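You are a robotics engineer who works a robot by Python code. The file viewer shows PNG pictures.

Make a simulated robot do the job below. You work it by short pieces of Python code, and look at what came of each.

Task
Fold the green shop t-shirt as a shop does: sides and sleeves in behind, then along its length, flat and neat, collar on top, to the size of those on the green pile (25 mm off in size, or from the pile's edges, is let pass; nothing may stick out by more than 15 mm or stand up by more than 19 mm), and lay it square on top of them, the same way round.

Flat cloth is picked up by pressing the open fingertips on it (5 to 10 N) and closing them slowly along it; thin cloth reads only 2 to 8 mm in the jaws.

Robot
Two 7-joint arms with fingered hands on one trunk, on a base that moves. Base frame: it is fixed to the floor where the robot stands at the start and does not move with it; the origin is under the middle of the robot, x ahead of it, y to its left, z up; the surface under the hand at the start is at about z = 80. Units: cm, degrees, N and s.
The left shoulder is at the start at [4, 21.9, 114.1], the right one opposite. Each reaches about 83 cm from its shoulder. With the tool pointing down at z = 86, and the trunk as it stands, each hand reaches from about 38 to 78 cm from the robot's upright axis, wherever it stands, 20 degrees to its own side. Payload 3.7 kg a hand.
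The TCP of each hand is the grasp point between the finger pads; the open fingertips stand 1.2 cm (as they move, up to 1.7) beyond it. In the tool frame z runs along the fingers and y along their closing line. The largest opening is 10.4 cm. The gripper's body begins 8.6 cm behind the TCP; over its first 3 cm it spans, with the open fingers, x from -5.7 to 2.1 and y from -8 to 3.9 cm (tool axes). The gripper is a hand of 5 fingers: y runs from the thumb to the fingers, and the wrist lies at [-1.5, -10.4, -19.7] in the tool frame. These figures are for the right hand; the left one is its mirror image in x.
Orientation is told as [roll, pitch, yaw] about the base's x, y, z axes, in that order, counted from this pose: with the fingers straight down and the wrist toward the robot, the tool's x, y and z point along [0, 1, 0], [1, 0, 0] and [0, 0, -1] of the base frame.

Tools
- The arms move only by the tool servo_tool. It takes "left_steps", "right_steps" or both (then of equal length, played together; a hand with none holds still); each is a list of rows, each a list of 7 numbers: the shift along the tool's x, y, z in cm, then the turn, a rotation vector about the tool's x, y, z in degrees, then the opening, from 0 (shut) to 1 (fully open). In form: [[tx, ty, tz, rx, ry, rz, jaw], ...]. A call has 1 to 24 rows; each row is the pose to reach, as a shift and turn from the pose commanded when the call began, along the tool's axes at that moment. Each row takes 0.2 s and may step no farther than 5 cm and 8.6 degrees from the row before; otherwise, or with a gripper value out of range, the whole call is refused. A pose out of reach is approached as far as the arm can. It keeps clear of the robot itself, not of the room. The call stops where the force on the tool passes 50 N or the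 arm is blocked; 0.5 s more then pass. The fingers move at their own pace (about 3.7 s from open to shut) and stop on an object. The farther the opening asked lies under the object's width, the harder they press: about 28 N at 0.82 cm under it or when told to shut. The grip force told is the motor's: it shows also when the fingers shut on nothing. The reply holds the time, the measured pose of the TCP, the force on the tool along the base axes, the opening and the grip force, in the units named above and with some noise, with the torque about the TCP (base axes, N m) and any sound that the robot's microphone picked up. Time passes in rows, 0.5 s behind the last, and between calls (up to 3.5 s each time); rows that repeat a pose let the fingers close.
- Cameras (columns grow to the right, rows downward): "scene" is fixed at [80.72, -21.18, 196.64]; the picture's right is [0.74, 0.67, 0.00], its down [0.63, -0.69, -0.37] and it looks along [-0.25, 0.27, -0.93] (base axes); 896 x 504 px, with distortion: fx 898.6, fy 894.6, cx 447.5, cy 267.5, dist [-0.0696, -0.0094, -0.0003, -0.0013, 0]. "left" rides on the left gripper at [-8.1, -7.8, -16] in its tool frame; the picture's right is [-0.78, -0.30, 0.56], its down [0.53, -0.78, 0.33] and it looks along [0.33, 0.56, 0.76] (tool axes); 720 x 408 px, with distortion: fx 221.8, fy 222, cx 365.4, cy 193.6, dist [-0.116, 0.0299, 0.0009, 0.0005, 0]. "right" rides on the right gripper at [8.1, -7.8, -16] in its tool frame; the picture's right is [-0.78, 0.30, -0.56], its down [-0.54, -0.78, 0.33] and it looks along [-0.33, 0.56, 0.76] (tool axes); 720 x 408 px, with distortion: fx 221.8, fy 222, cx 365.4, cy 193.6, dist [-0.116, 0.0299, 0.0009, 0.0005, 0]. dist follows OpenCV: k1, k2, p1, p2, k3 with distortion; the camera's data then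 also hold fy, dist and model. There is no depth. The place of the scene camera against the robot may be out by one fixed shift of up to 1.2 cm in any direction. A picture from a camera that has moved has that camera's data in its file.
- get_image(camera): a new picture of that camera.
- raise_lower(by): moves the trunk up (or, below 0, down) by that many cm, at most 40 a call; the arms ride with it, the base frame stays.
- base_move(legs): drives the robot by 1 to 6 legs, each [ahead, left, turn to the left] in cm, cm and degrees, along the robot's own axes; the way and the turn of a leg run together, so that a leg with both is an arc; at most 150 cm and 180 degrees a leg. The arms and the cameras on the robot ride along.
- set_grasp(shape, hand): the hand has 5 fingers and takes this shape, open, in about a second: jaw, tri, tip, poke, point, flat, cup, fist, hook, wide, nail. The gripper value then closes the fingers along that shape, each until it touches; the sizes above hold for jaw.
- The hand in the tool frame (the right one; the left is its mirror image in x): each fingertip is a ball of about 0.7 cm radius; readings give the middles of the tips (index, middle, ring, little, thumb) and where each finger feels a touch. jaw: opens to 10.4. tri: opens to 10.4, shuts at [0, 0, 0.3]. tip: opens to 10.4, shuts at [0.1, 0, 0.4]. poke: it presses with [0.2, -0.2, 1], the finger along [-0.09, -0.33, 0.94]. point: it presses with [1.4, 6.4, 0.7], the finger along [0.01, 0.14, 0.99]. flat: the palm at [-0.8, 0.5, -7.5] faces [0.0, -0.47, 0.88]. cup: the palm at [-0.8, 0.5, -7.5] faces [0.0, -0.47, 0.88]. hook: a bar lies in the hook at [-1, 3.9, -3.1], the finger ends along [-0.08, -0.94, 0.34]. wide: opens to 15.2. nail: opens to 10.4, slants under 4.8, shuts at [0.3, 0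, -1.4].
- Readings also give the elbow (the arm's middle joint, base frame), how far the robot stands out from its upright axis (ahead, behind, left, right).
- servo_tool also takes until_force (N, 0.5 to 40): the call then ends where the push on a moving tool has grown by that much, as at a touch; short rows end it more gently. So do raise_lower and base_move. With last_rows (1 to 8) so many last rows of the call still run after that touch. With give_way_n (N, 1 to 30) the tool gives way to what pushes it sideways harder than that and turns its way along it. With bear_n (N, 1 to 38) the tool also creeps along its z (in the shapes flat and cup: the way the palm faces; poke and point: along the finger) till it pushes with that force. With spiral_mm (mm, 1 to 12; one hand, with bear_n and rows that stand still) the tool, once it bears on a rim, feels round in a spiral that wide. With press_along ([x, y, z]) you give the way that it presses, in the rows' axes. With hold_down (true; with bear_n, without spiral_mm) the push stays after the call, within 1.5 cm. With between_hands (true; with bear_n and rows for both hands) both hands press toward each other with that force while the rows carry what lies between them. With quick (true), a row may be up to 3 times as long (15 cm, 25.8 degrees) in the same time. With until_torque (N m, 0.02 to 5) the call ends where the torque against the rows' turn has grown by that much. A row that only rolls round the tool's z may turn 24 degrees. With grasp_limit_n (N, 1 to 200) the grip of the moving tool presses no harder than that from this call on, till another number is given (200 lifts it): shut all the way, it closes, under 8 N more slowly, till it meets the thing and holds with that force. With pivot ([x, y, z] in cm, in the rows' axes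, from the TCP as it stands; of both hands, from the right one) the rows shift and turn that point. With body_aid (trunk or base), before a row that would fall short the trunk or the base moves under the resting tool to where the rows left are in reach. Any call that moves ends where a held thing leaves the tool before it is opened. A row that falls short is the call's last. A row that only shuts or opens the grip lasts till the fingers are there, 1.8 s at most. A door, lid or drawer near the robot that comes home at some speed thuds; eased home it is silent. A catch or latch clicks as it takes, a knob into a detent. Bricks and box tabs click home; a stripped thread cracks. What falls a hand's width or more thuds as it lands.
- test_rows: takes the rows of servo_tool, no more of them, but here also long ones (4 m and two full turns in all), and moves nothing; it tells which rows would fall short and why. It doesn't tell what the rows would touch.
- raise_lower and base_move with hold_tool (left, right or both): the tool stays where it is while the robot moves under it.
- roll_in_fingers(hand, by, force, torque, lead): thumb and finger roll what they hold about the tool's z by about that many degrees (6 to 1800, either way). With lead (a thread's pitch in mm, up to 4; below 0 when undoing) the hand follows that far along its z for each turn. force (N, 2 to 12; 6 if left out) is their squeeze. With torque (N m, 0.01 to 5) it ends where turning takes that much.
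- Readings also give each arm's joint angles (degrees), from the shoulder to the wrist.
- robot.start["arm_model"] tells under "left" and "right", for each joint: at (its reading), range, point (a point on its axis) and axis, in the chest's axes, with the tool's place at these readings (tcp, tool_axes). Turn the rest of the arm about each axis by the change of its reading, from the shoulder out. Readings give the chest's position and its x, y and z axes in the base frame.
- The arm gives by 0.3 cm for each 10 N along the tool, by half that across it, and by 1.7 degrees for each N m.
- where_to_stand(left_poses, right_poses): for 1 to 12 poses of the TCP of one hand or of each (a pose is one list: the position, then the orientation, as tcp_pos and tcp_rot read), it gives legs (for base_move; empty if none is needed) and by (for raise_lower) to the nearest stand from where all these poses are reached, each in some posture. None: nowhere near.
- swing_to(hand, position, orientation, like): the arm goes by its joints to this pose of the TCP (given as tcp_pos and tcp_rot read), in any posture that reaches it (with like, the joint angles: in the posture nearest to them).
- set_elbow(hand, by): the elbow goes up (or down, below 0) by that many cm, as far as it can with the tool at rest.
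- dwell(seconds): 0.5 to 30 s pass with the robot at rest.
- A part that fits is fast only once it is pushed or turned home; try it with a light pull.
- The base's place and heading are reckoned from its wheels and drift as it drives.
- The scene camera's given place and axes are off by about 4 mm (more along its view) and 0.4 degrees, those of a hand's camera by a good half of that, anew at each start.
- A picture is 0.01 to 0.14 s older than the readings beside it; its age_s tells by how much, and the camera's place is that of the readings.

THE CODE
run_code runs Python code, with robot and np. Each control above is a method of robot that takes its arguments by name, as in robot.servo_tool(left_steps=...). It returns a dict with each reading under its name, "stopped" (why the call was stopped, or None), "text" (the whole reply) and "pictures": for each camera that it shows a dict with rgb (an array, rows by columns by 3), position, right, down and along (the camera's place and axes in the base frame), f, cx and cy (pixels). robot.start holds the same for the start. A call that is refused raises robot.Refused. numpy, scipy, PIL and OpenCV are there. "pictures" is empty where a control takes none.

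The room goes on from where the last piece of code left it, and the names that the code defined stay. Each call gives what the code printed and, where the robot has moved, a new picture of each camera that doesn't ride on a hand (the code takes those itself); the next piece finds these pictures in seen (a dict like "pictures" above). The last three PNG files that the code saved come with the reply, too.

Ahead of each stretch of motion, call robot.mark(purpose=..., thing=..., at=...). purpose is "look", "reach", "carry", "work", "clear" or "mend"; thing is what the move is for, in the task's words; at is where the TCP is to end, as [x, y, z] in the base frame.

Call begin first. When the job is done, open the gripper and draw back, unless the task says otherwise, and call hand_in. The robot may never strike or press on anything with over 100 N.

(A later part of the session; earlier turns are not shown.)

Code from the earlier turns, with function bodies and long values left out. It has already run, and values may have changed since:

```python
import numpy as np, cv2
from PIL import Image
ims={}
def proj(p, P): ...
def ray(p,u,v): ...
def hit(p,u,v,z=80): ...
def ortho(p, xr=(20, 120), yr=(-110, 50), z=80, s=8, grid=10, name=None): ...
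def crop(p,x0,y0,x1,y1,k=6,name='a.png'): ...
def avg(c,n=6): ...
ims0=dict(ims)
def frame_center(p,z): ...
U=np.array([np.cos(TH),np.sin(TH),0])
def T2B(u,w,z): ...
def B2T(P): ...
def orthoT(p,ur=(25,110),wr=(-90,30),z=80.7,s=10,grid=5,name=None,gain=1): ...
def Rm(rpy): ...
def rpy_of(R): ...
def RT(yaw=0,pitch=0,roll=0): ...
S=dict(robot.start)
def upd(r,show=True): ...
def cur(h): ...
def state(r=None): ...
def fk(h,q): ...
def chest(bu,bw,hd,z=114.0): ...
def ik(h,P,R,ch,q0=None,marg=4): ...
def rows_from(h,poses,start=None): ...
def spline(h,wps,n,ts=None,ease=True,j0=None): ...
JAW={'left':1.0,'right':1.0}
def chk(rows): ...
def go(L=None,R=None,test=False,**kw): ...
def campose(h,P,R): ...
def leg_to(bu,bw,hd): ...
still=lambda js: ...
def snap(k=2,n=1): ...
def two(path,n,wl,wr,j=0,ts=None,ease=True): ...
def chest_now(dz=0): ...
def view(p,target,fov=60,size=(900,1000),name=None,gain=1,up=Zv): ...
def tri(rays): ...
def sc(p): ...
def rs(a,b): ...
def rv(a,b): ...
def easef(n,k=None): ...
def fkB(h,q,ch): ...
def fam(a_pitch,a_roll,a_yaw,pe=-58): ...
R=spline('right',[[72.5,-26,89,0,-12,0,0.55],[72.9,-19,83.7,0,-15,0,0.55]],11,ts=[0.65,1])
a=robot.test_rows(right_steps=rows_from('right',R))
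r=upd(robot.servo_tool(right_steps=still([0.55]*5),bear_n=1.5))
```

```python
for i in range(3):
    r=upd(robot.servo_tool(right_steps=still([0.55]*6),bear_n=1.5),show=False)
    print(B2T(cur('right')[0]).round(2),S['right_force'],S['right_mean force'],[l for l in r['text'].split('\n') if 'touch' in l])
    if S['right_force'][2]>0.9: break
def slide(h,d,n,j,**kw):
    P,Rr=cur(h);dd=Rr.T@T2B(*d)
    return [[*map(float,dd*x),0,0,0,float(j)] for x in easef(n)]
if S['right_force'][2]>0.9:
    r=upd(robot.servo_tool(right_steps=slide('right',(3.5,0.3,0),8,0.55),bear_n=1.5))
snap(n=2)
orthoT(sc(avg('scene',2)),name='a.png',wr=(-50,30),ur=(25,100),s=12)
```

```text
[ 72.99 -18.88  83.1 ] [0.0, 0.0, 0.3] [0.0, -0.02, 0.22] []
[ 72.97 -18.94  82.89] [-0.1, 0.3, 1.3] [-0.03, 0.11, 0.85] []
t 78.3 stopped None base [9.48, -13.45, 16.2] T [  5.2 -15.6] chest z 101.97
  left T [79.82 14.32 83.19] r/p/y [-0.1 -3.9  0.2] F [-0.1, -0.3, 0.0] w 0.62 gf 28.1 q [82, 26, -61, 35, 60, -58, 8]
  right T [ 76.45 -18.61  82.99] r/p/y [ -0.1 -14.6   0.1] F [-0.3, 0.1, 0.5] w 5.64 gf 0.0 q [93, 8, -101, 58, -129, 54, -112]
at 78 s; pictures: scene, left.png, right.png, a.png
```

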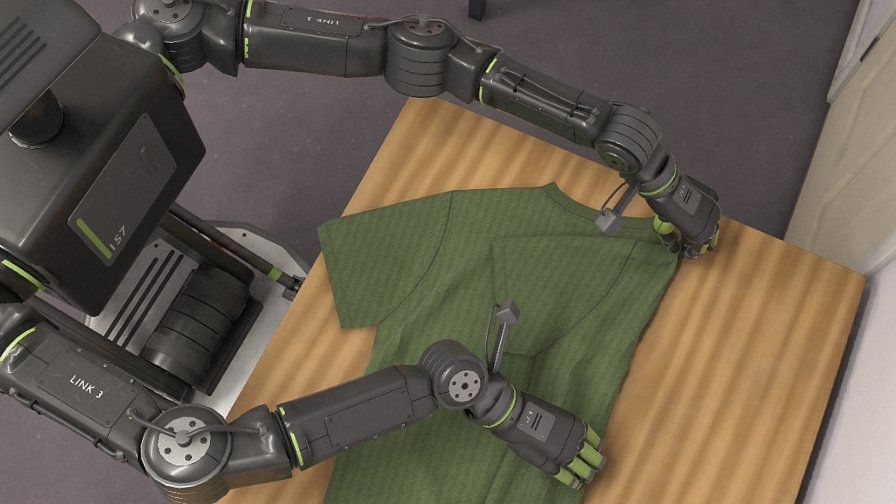

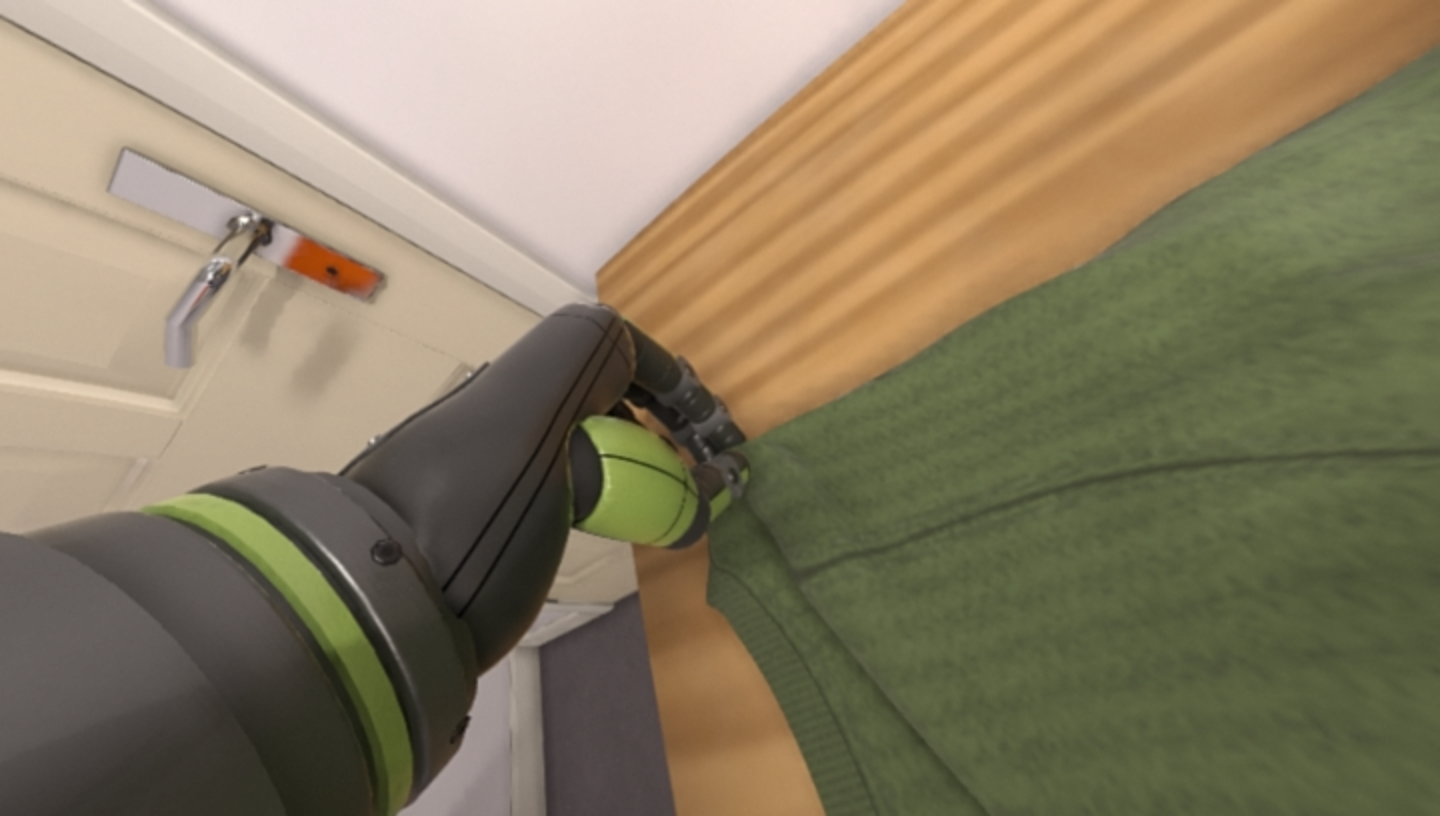

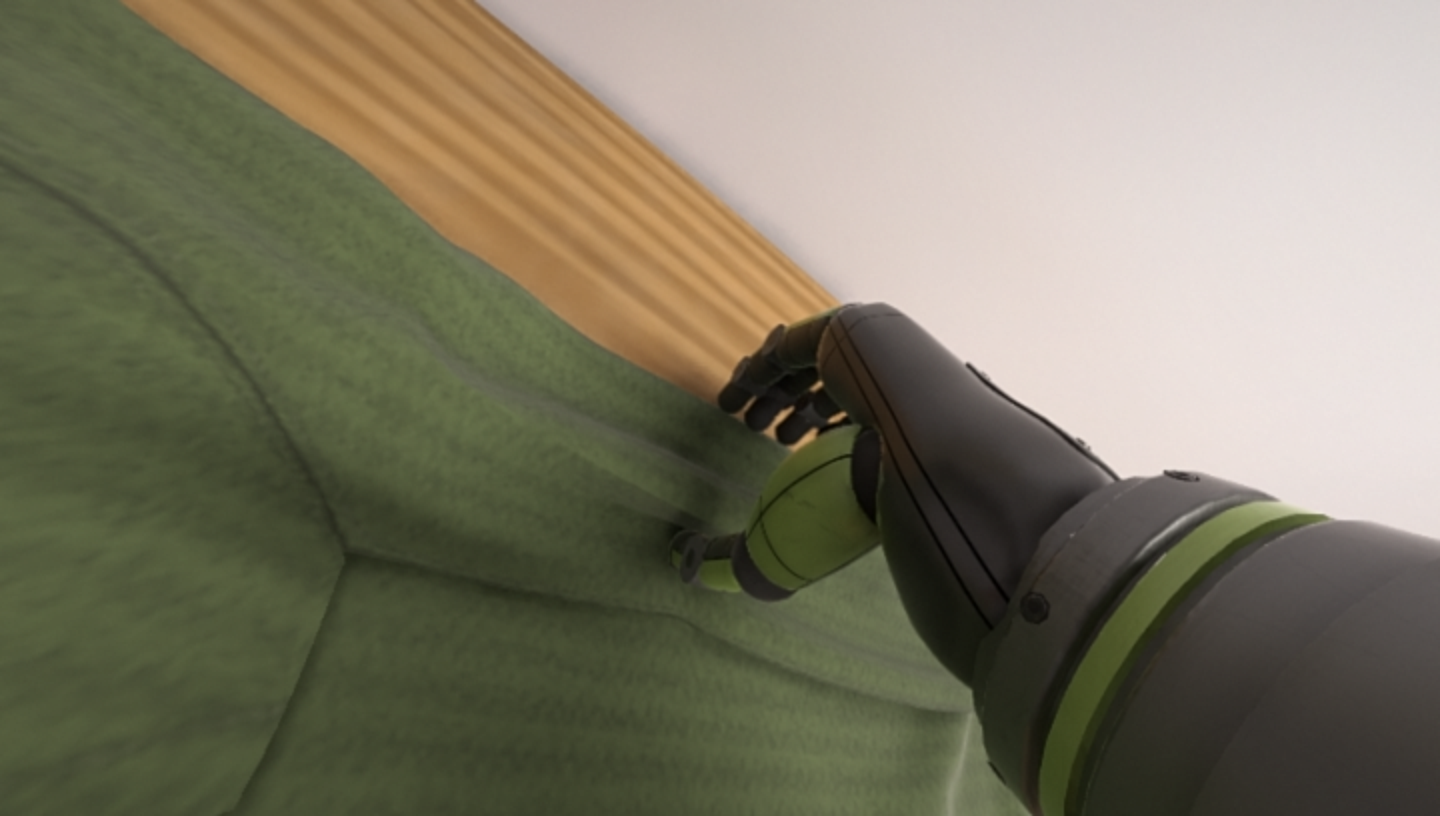

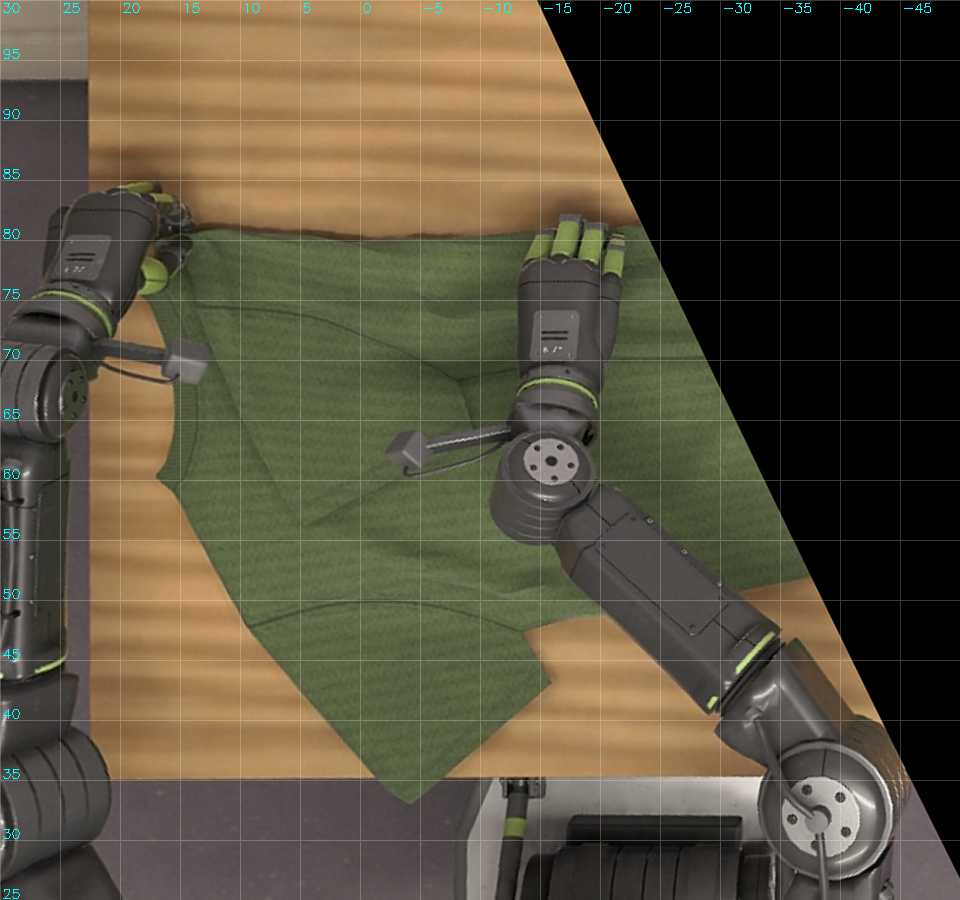

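```python
def thumb_t(j): return np.array([0,-(0.75+5.15*j),0.27])
def fing_t(j): return np.array([0,0.7+5.15*j,0.4])
P,Rr=cur('right');C=P+Rr@thumb_t(0.55)
ps=[-18,-23,-27,-28,-28,-26,-21,-15,-9,-5,-4];js=[.55,.53,.48,.43,.38,.33,.29,.29,.29,.29,.29]
R=[(C-RT(0,p)@thumb_t(j),RT(0,p),j) for p,j in zip(ps,js)]
a=robot.test_rows(right_steps=rows_from('right',R));print(a['text'].split('\n')[0])
r=go(None,R)
print(S['right_fingertips'])
snap(n=2)
crop(ims['right'],260,160,440,340,5,'a.png')
```

```text
every row is in reach
steps [(np.float64(0.36), np.float64(6.0))]
t 81.6 stopped None base [9.48, -13.45, 16.2] T [  5.2 -15.6] chest z 101.97
  left T [79.81 14.35 83.19] r/p/y [-0.1 -3.9  0.2] F [0.0, -0.4, 0.1] w 0.62 gf 28.6 q [82, 26, -61, 35, 60, -58, 8]
  right T [ 75.33 -18.67  82.22] r/p/y [ 0.  -4.3  0.3] F [0.0, 0.2, 0.5] w 3.07 gf 0.0 q [93, 4, -99, 49, -115, 57, -125]
[[0.58, 2.24, 0.41], [-1.14, 2.21, 0.35], [-2.9, 2.28, 0.01], [-4.35, 2.48, -1.21], [0.02, -2.26, 0.26]]
at 82 s; pictures: scene, left.png, right.png, a.png
```

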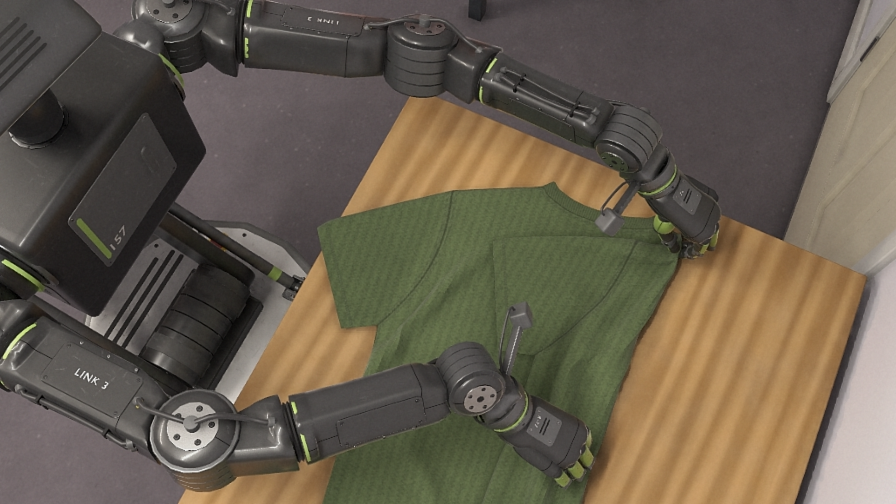

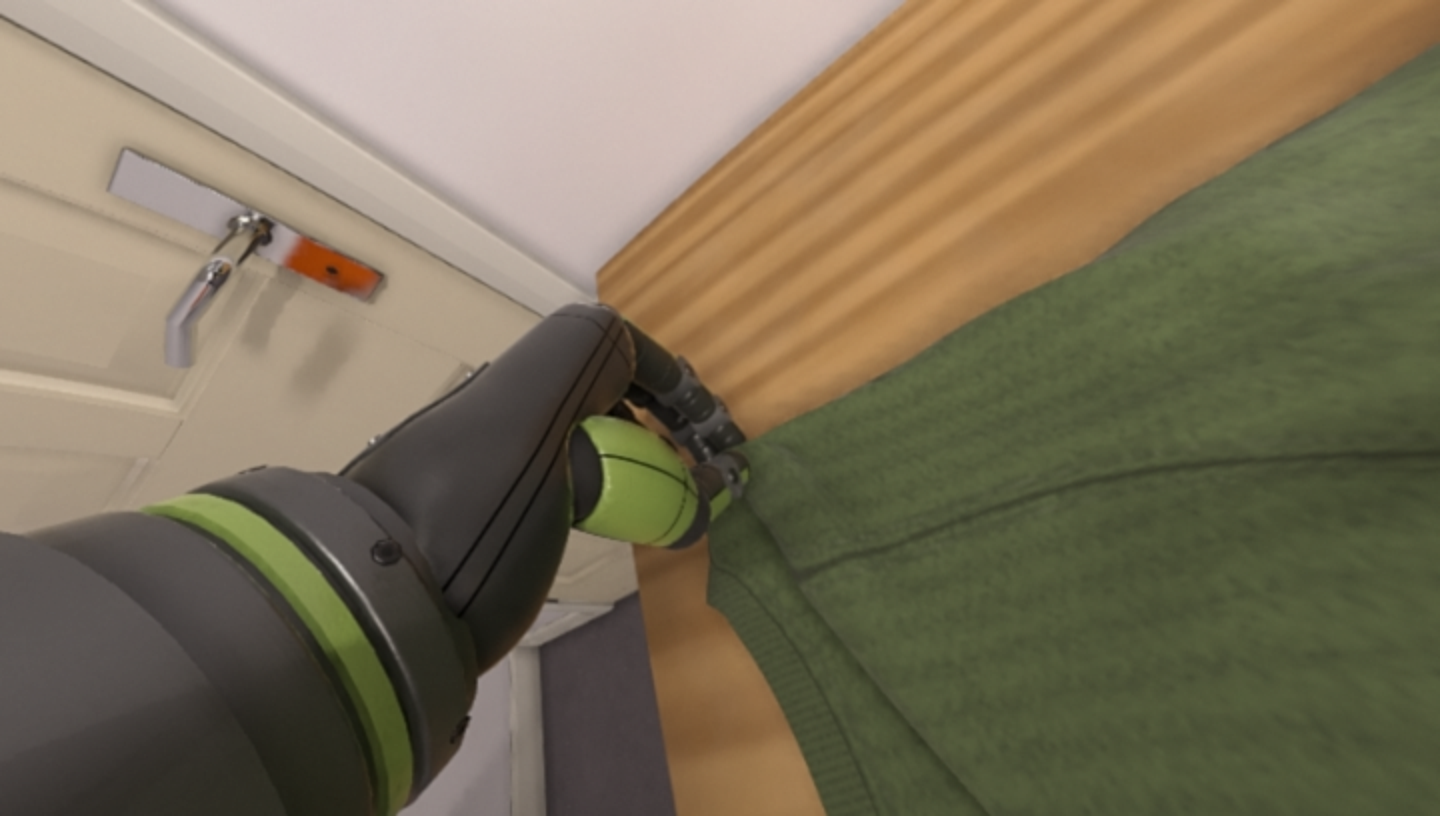

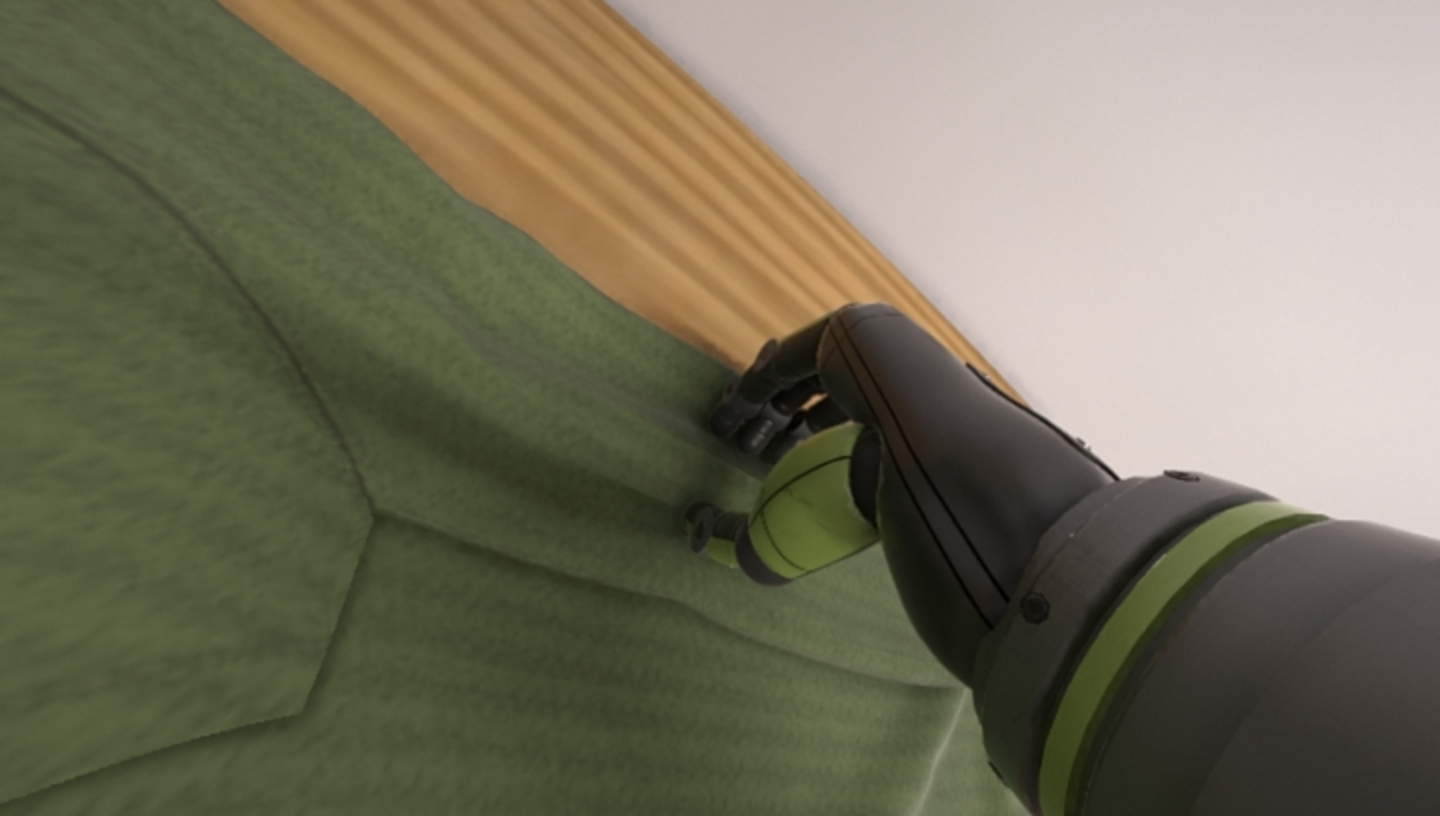

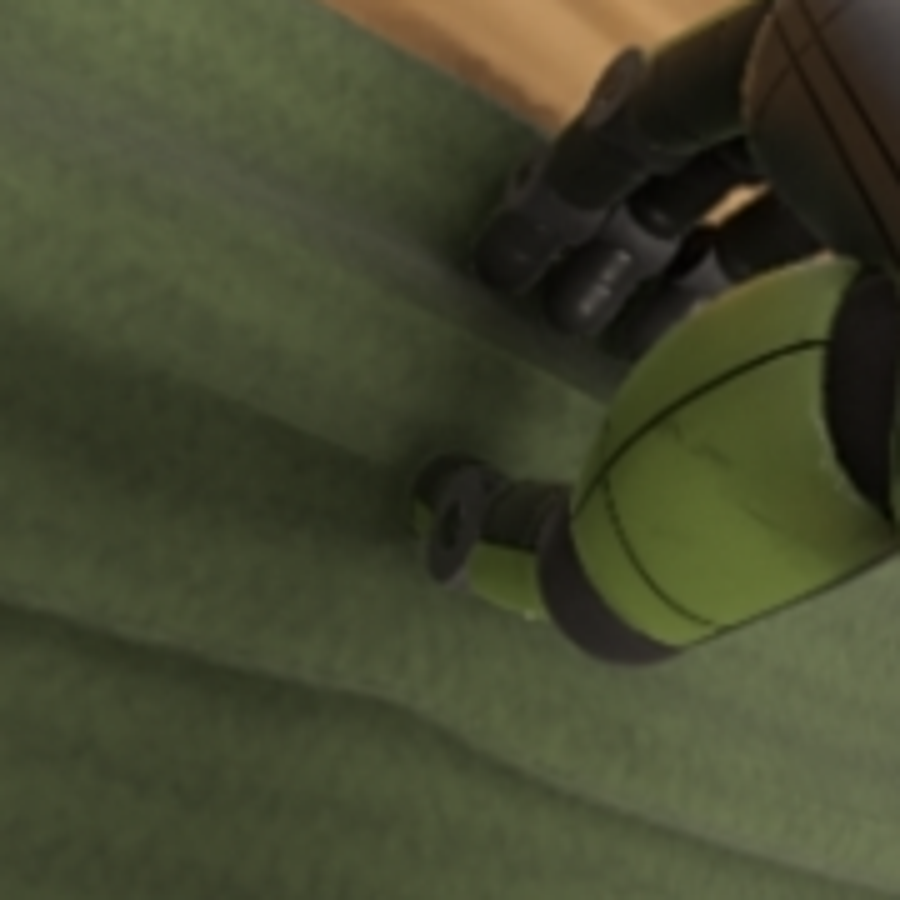

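```python
P,Rr=cur('right')
js=[0.29,0.29,0.29]+list(np.linspace(0.29,0,9)[1:])+[0,0]
rows=[]
for j in js:
    d=Rr.T@T2B(5.15*(0.29-j),0,-0.12*(0.29-j)/0.29)
    rows.append([*map(float,d),0,0,0,float(j)])
r=upd(robot.servo_tool(right_steps=rows,bear_n=2));JAW['right']=0
print(S['right_fingertips'])
p=B2T(cur('right')[0])
R=spline('right',[[p[0]+2,p[1],p[2]+4.5,0,-12,0,0]],6)
r=go(None,R)
snap(n=2)
orthoT(sc(avg('scene',2)),name='a.png',wr=(-50,30),ur=(25,100),s=12)
```

```text
t 84.7 stopped None base [9.48, -13.45, 16.2] T [  5.2 -15.6] chest z 101.98
  left T [79.8  14.32 83.21] r/p/y [-0.1 -3.9  0.2] F [0.0, -0.4, 0.2] w 0.62 gf 28.3 q [82, 25, -61, 35, 60, -58, 8]
  right T [ 76.83 -18.76  81.96] r/p/y [ 0.  -4.3  0.3] F [-0.6, -1.3, 3.4] w 0.86 gf 27.9 q [92, 1, -98, 41, -113, 56, -131]
[[0.91, 1.33, 0.41], [-1.09, 1.29, 0.31], [-2.79, 0.98, 0.08], [-4.2, 0.96, -1.23], [0.27, -0.14, -0.1]]
steps [(np.float64(1.17), np.float64(1.83))]
t 86.4 stopped None base [9.48, -13.45, 16.2] T [  5.2 -15.6] chest z 101.97
  left T [79.82 14.34 83.18] r/p/y [-0.1 -3.9  0.2] F [0.1, -0.1, -0.1] w 0.62 gf 27.9 q [82, 26, -61, 35, 60, -58, 8]
  right T [ 78.83 -18.73  86.36] r/p/y [ -0.1 -11.6  -0.1] F [-0.3, -0.1, -0.2] w 0.75 gf 28.0 q [95, 2, -99, 43, -117, 53, -126]
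at 87 s; pictures: scene, left.png, right.png, a.png
```

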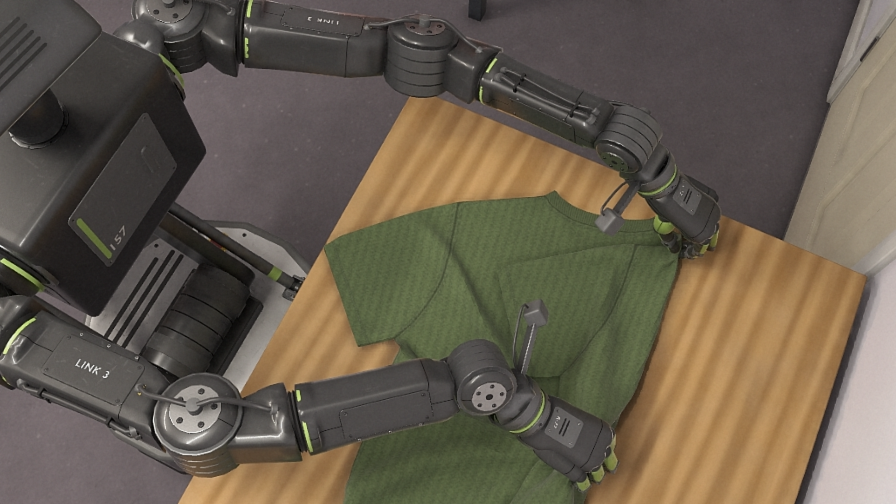

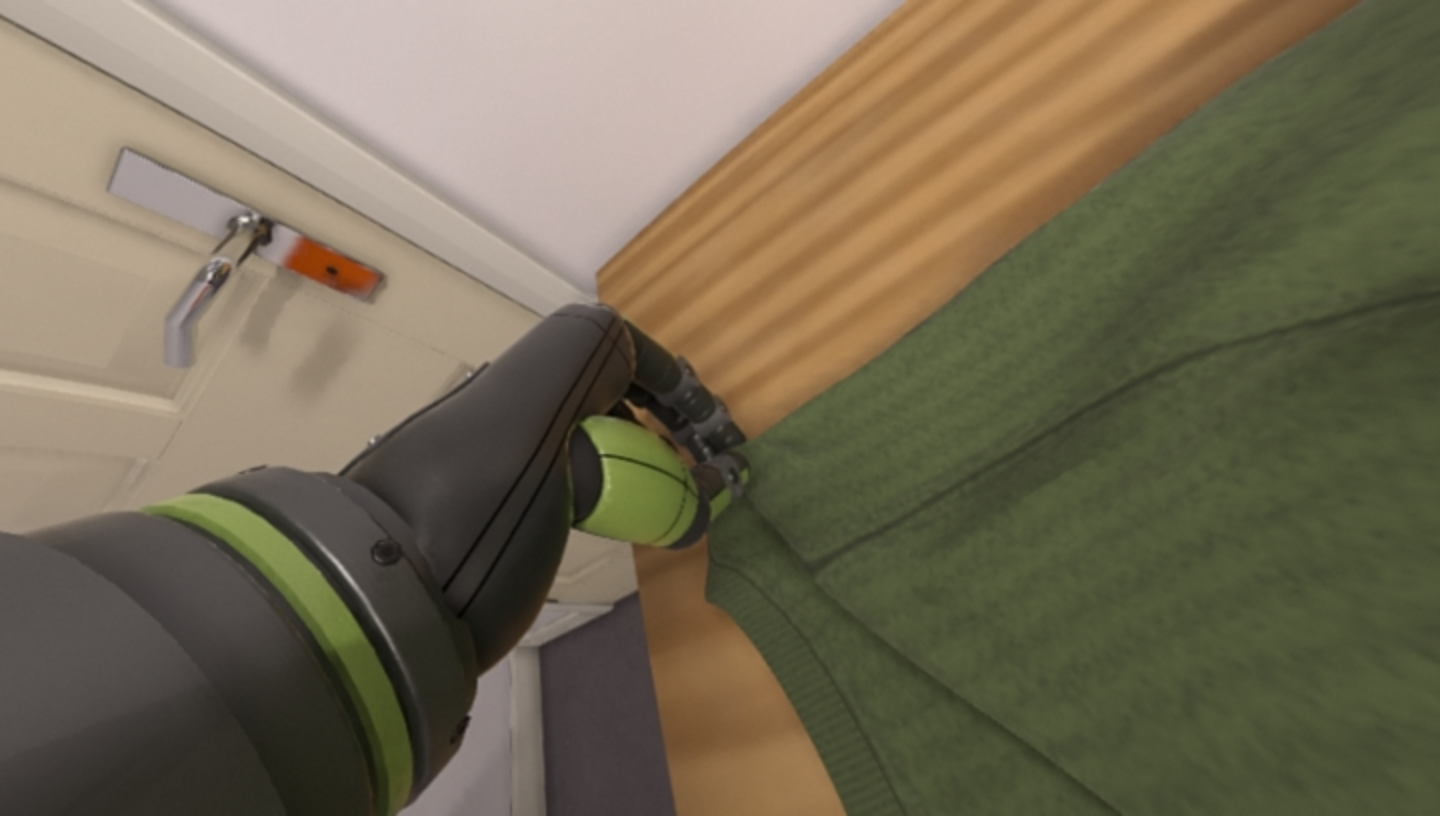

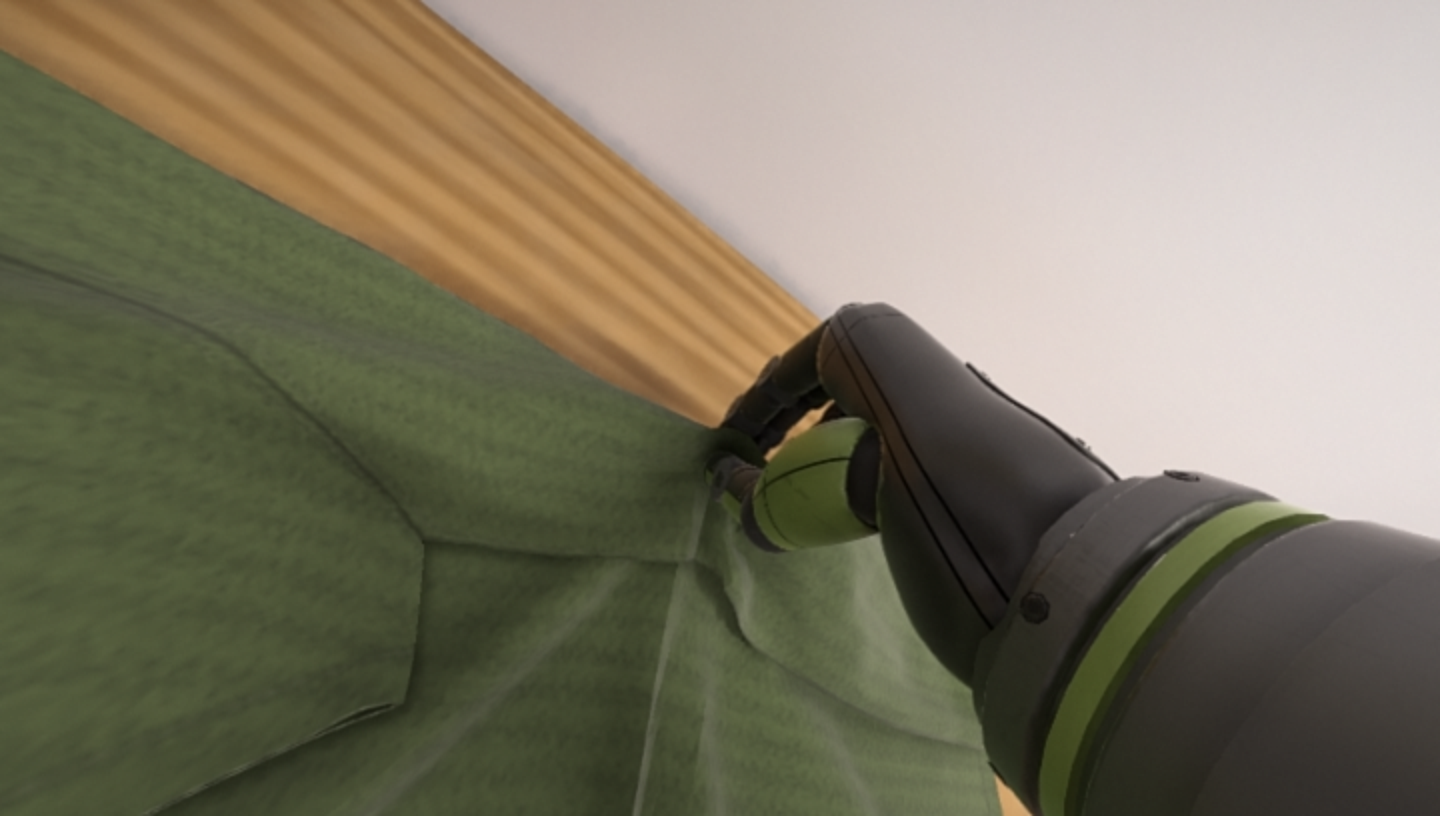

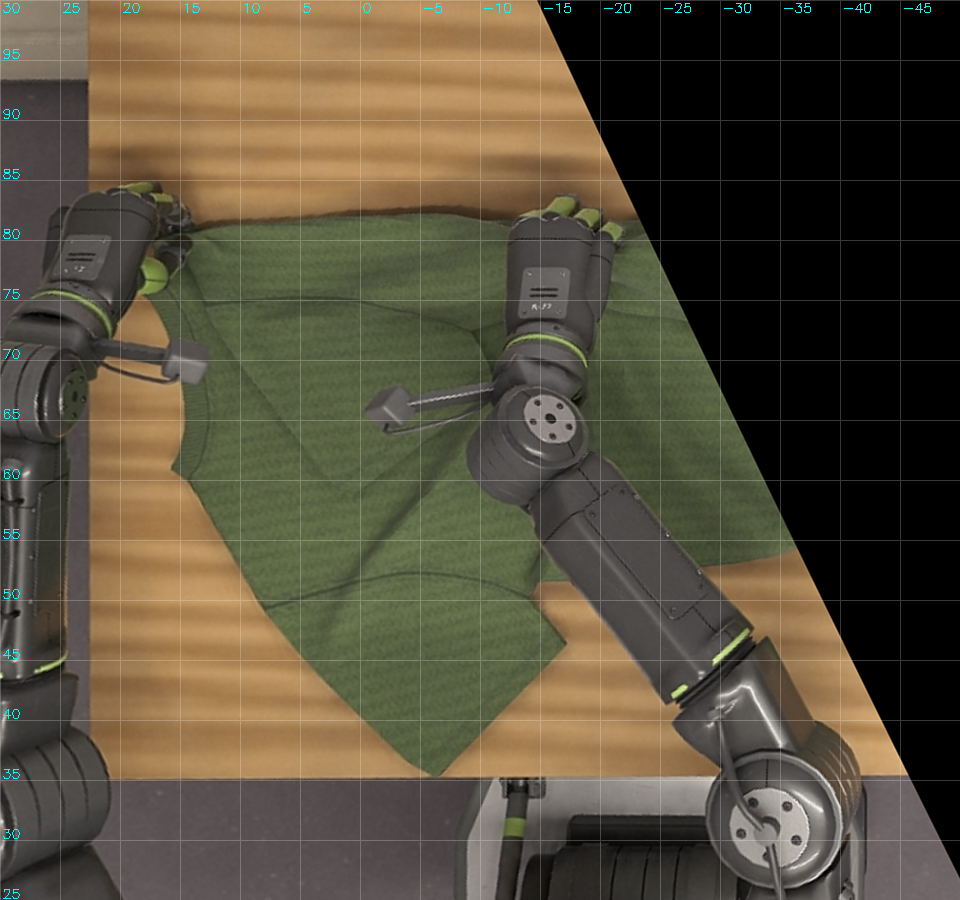

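```python
robot.mark(purpose='clear',thing='green t-shirt: let go of the first fold',at=[float(v) for v in T2B(56,-44,98)])
R=spline('right',[[78.5,-18.7,83.3,0,-10,0,0.1],[78.8,-18.7,83.2,0,-10,0,0.35],[80.5,-18.7,86,0,-18,0,0.55],[79,-21,92,0,-15,0,0.55],[66,-34,98,0,-3,0,0.55],[57,-44,99,0,0,0,0.55]],24,ts=[0.14,0.3,0.45,0.58,0.82,1],ease=False)
L=spline('left',[[79.8,14.3,83.1,0,-4,0,0.12],[80.2,14.3,83.2,0,-6,0,0.35],[82,14.3,85.5,0,-16,0,0.55],[80,13,92,0,-15,0,0.55],[62,7,98,0,-3,0,0.55],[50,3,98,0,0,0,0.55]],24,ts=[0.14,0.3,0.45,0.58,0.82,1],ease=False)
a=robot.test_rows(left_steps=rows_from('left',L),right_steps=rows_from('right',R));print(a['text'].split('\n')[:2],chk(rows_from('left',L)),chk(rows_from('right',R)))
if 'fall short' not in a['text'] and max(chk(rows_from('left',L))[0],chk(rows_from('right',R))[0])<5:
    r=go(L,R)
    for c in ims: ims[c]=avg(c,3)
    orthoT(sc(ims['scene']),name='a.png',wr=(-50,30),ur=(25,100),s=12)
    orthoT(ims['right'],name='b.png',wr=(-65,20),ur=(35,100),s=13,gain=1.2)
    orthoT(ims['left'],name='c.png',wr=(-55,30),ur=(30,100),s=13,gain=1.2)
```

```text
['every row is in reach', 'left fingertips at the last pose, as now bent (base frame): [[48.1, 17.1, 97.6], [47.6, 18.4, 97.6], [46.6, 19.7, 98.0], [46.4, 21.2, 99.2], [46.7, 16.8, 98.1]]'] (np.float64(4.12), np.float64(3.71)) (np.float64(3.93), np.float64(2.99))
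steps [(np.float64(4.12), np.float64(3.71)), (np.float64(3.93), np.float64(2.99))]
t 92.6 stopped None base [9.48, -13.45, 16.2] T [  5.2 -15.6] chest z 102.07
  left T [49.62  2.8  98.  ] r/p/y [ 0.  -0.4  0.2] F [0.2, -0.1, -0.1] w 5.62 gf 0.1 q [91, 50, -57, 121, 72, -104, 62]
  right T [ 56.83 -44.06  98.91] r/p/y [ 0.1 -0.4 -0.2] F [-0.2, -0.1, 0.1] w 5.56 gf 0.0 q [116, 58, -92, 103, -99, 79, -135]
at 93 s; pictures: scene, a.png, b.png, c.png
```

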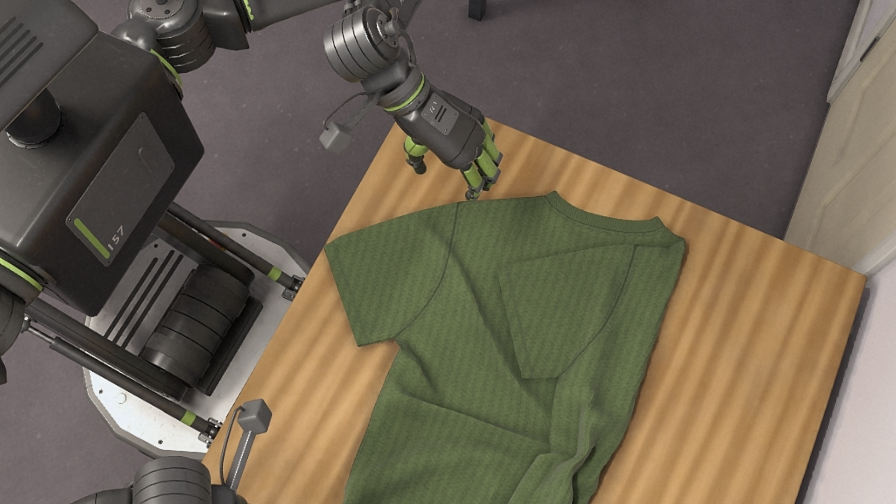

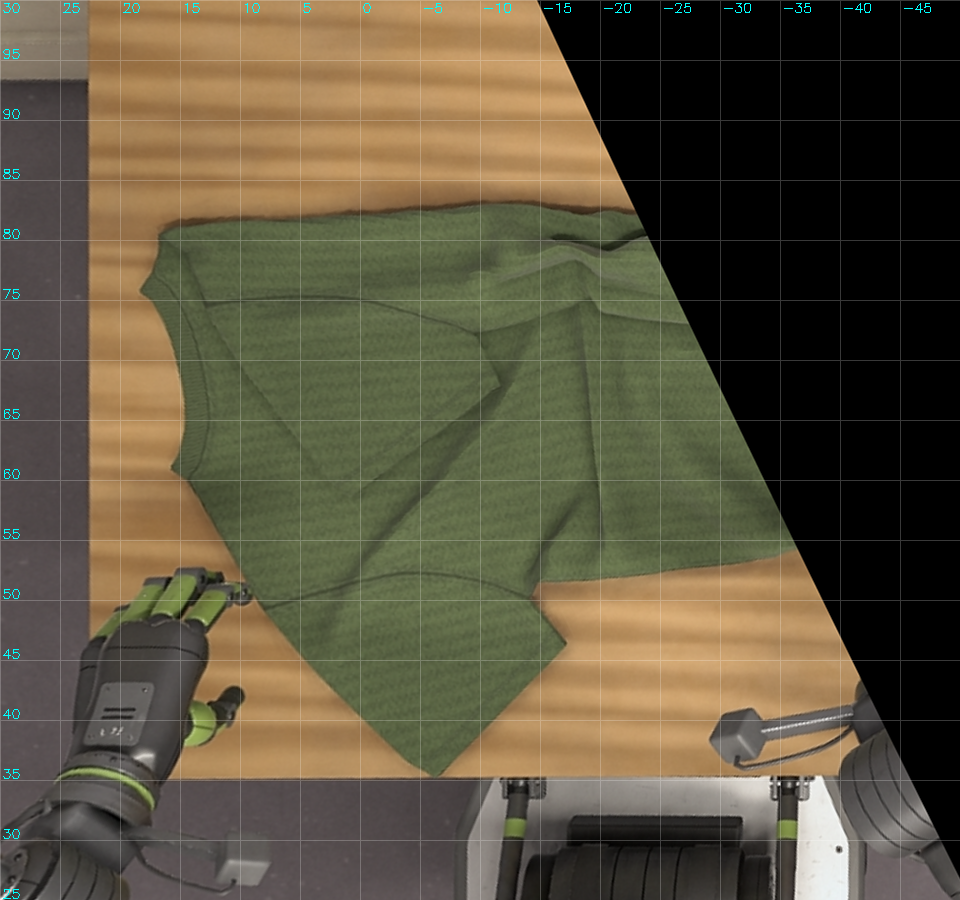

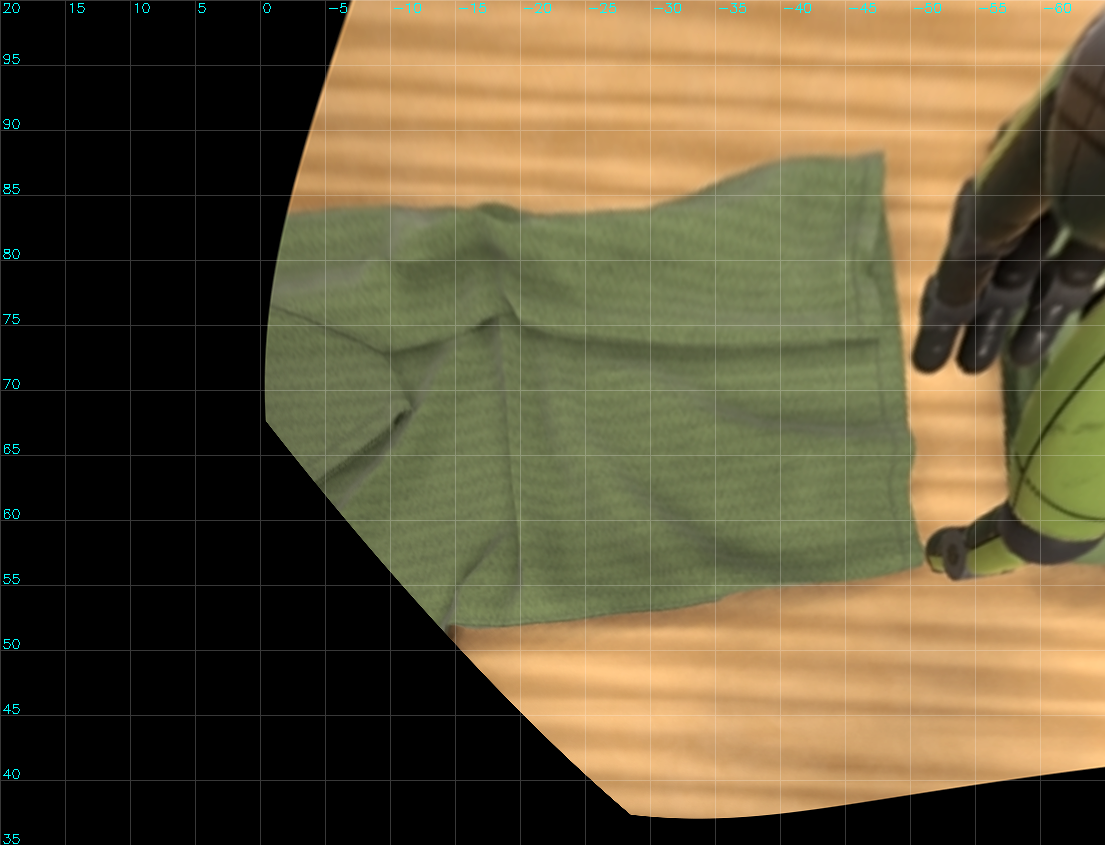

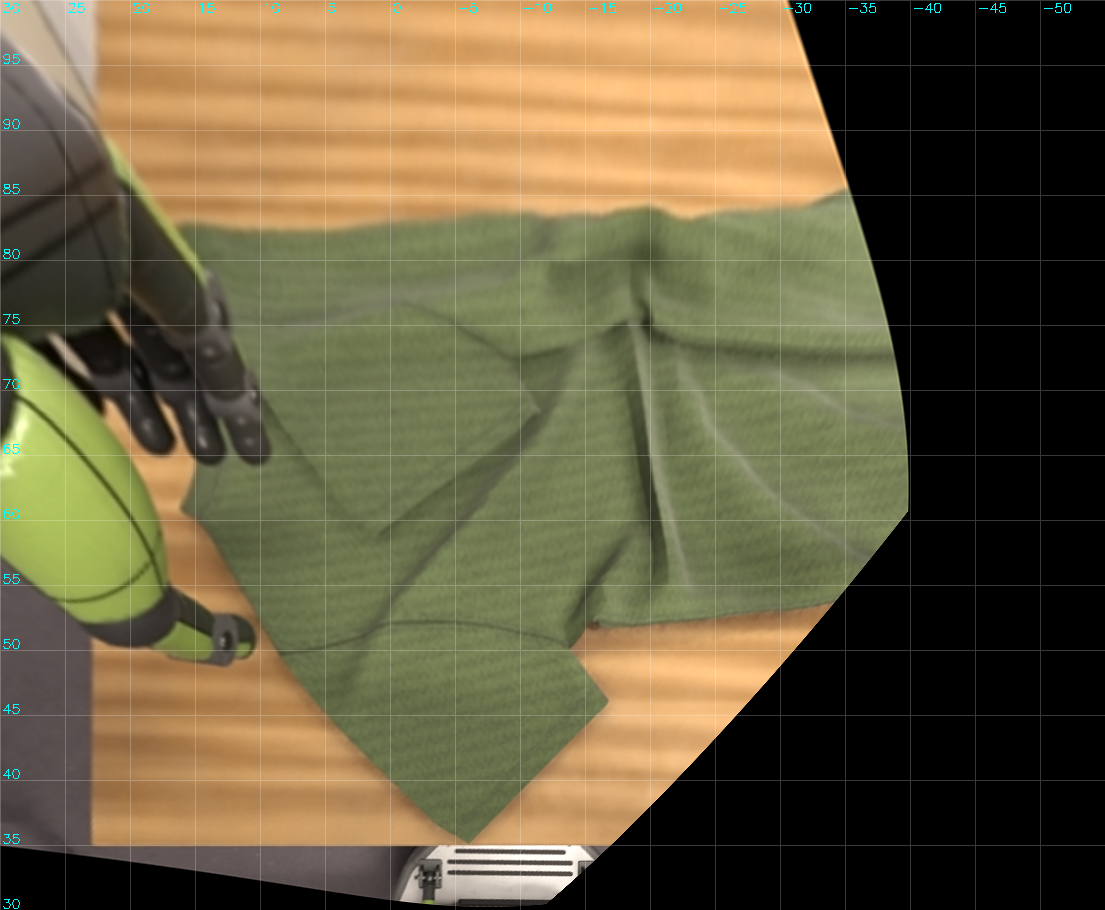

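```python
orthoT(sc(ims0['scene']),name='a.png',wr=(-120,130),ur=(-120,110),z=0,s=4,grid=20,gain=1.6)
orthoT(sc(ims['scene']),name='b.png',wr=(-120,130),ur=(-120,110),z=0,s=4,grid=20,gain=1.6)
im=np.hstack([ims['left']['rgb'],ims['right']['rgb']]);Image.fromarray(im).save('c.png')
```

```text
at 93 s; pictures: a.png, b.png, c.png
```

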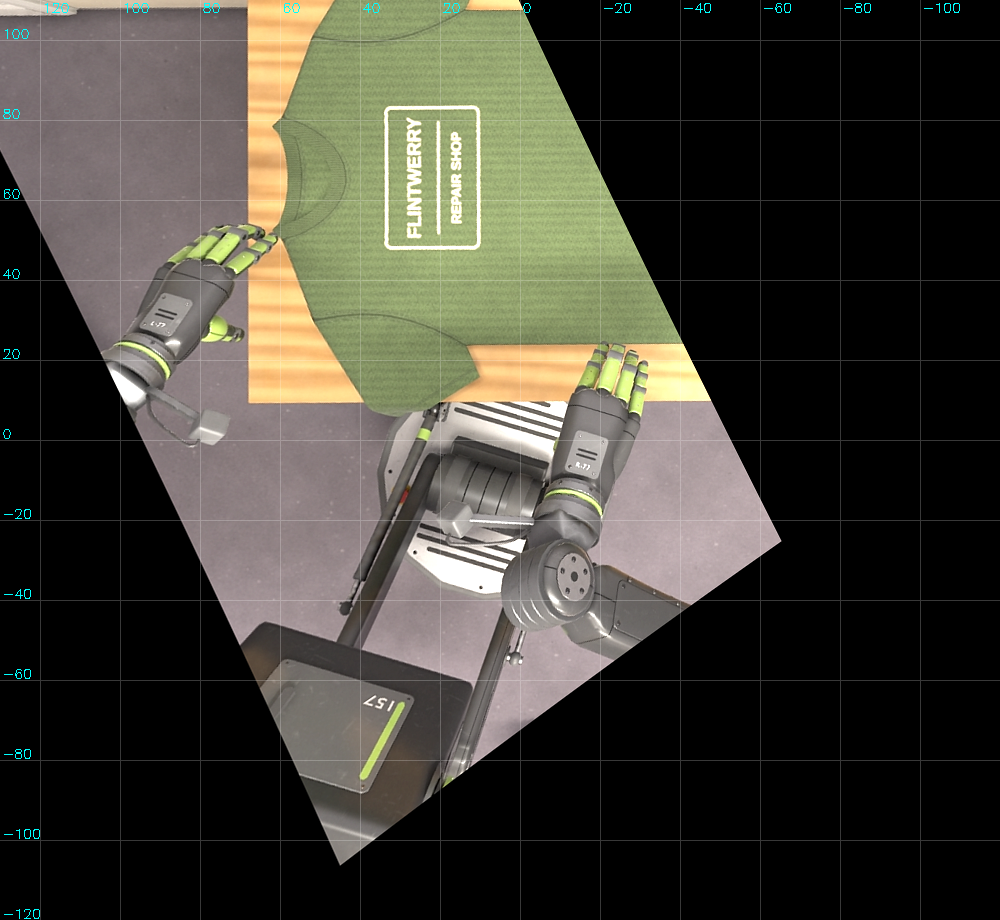

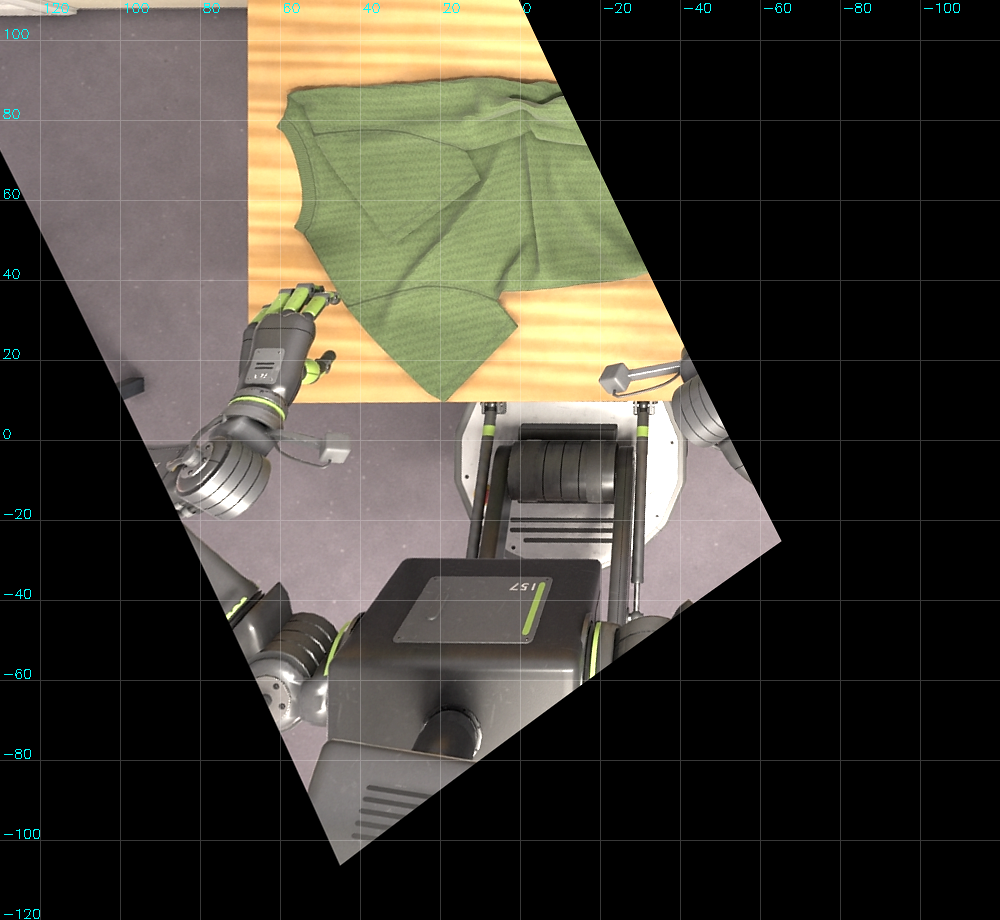

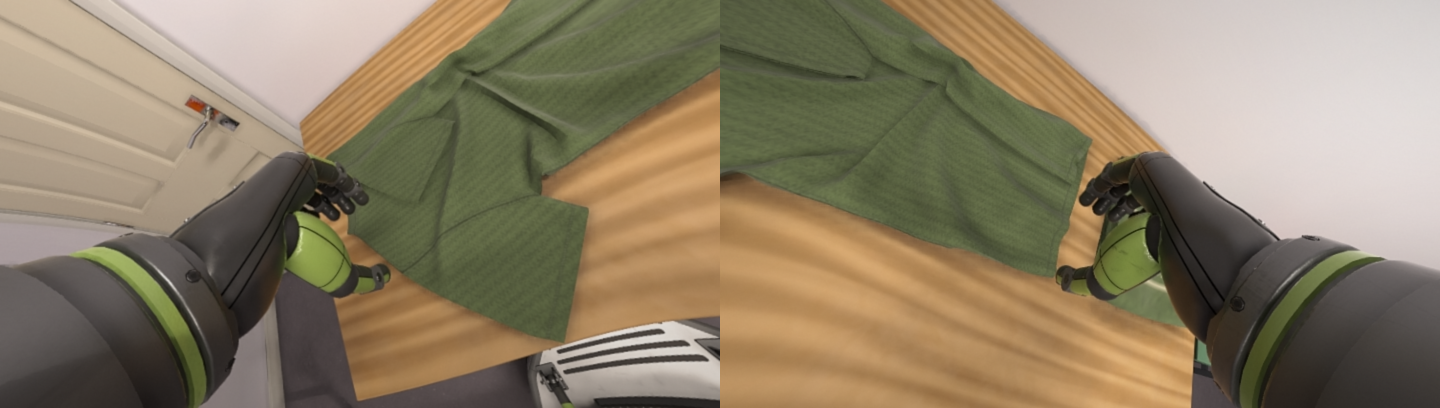

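```python
robot.mark(purpose='reach',thing='green t-shirt, near sleeve and hem corner',at=[float(v) for v in T2B(41,-3,82)])
r=upd(robot.base_move(legs=[leg_to(-9,-18,0)]))
snap(n=3)
V=view(ims['left'],T2B(40,-25,30),100,size=(1400,900),name='a.png',gain=1.8,up=U)
```

```text
t 94.5 stopped None base [-2.91, -20.39, 16.4] T [ -8.6 -18.7] chest z 102.08
  left T [35.64  0.95 98.01] r/p/y [-0.  -0.4  0.6] F [0.3, -0.3, -0.2] w 5.62 gf 0.0 q [91, 50, -57, 121, 72, -104, 62]
  right T [ 43.12 -45.78  98.92] r/p/y [ 0.1 -0.4  0.2] F [0.1, 0.0, 0.2] w 5.56 gf 0.0 q [116, 58, -92, 103, -99, 79, -135]
at 95 s; pictures: scene, left.png, right.png, a.png
```

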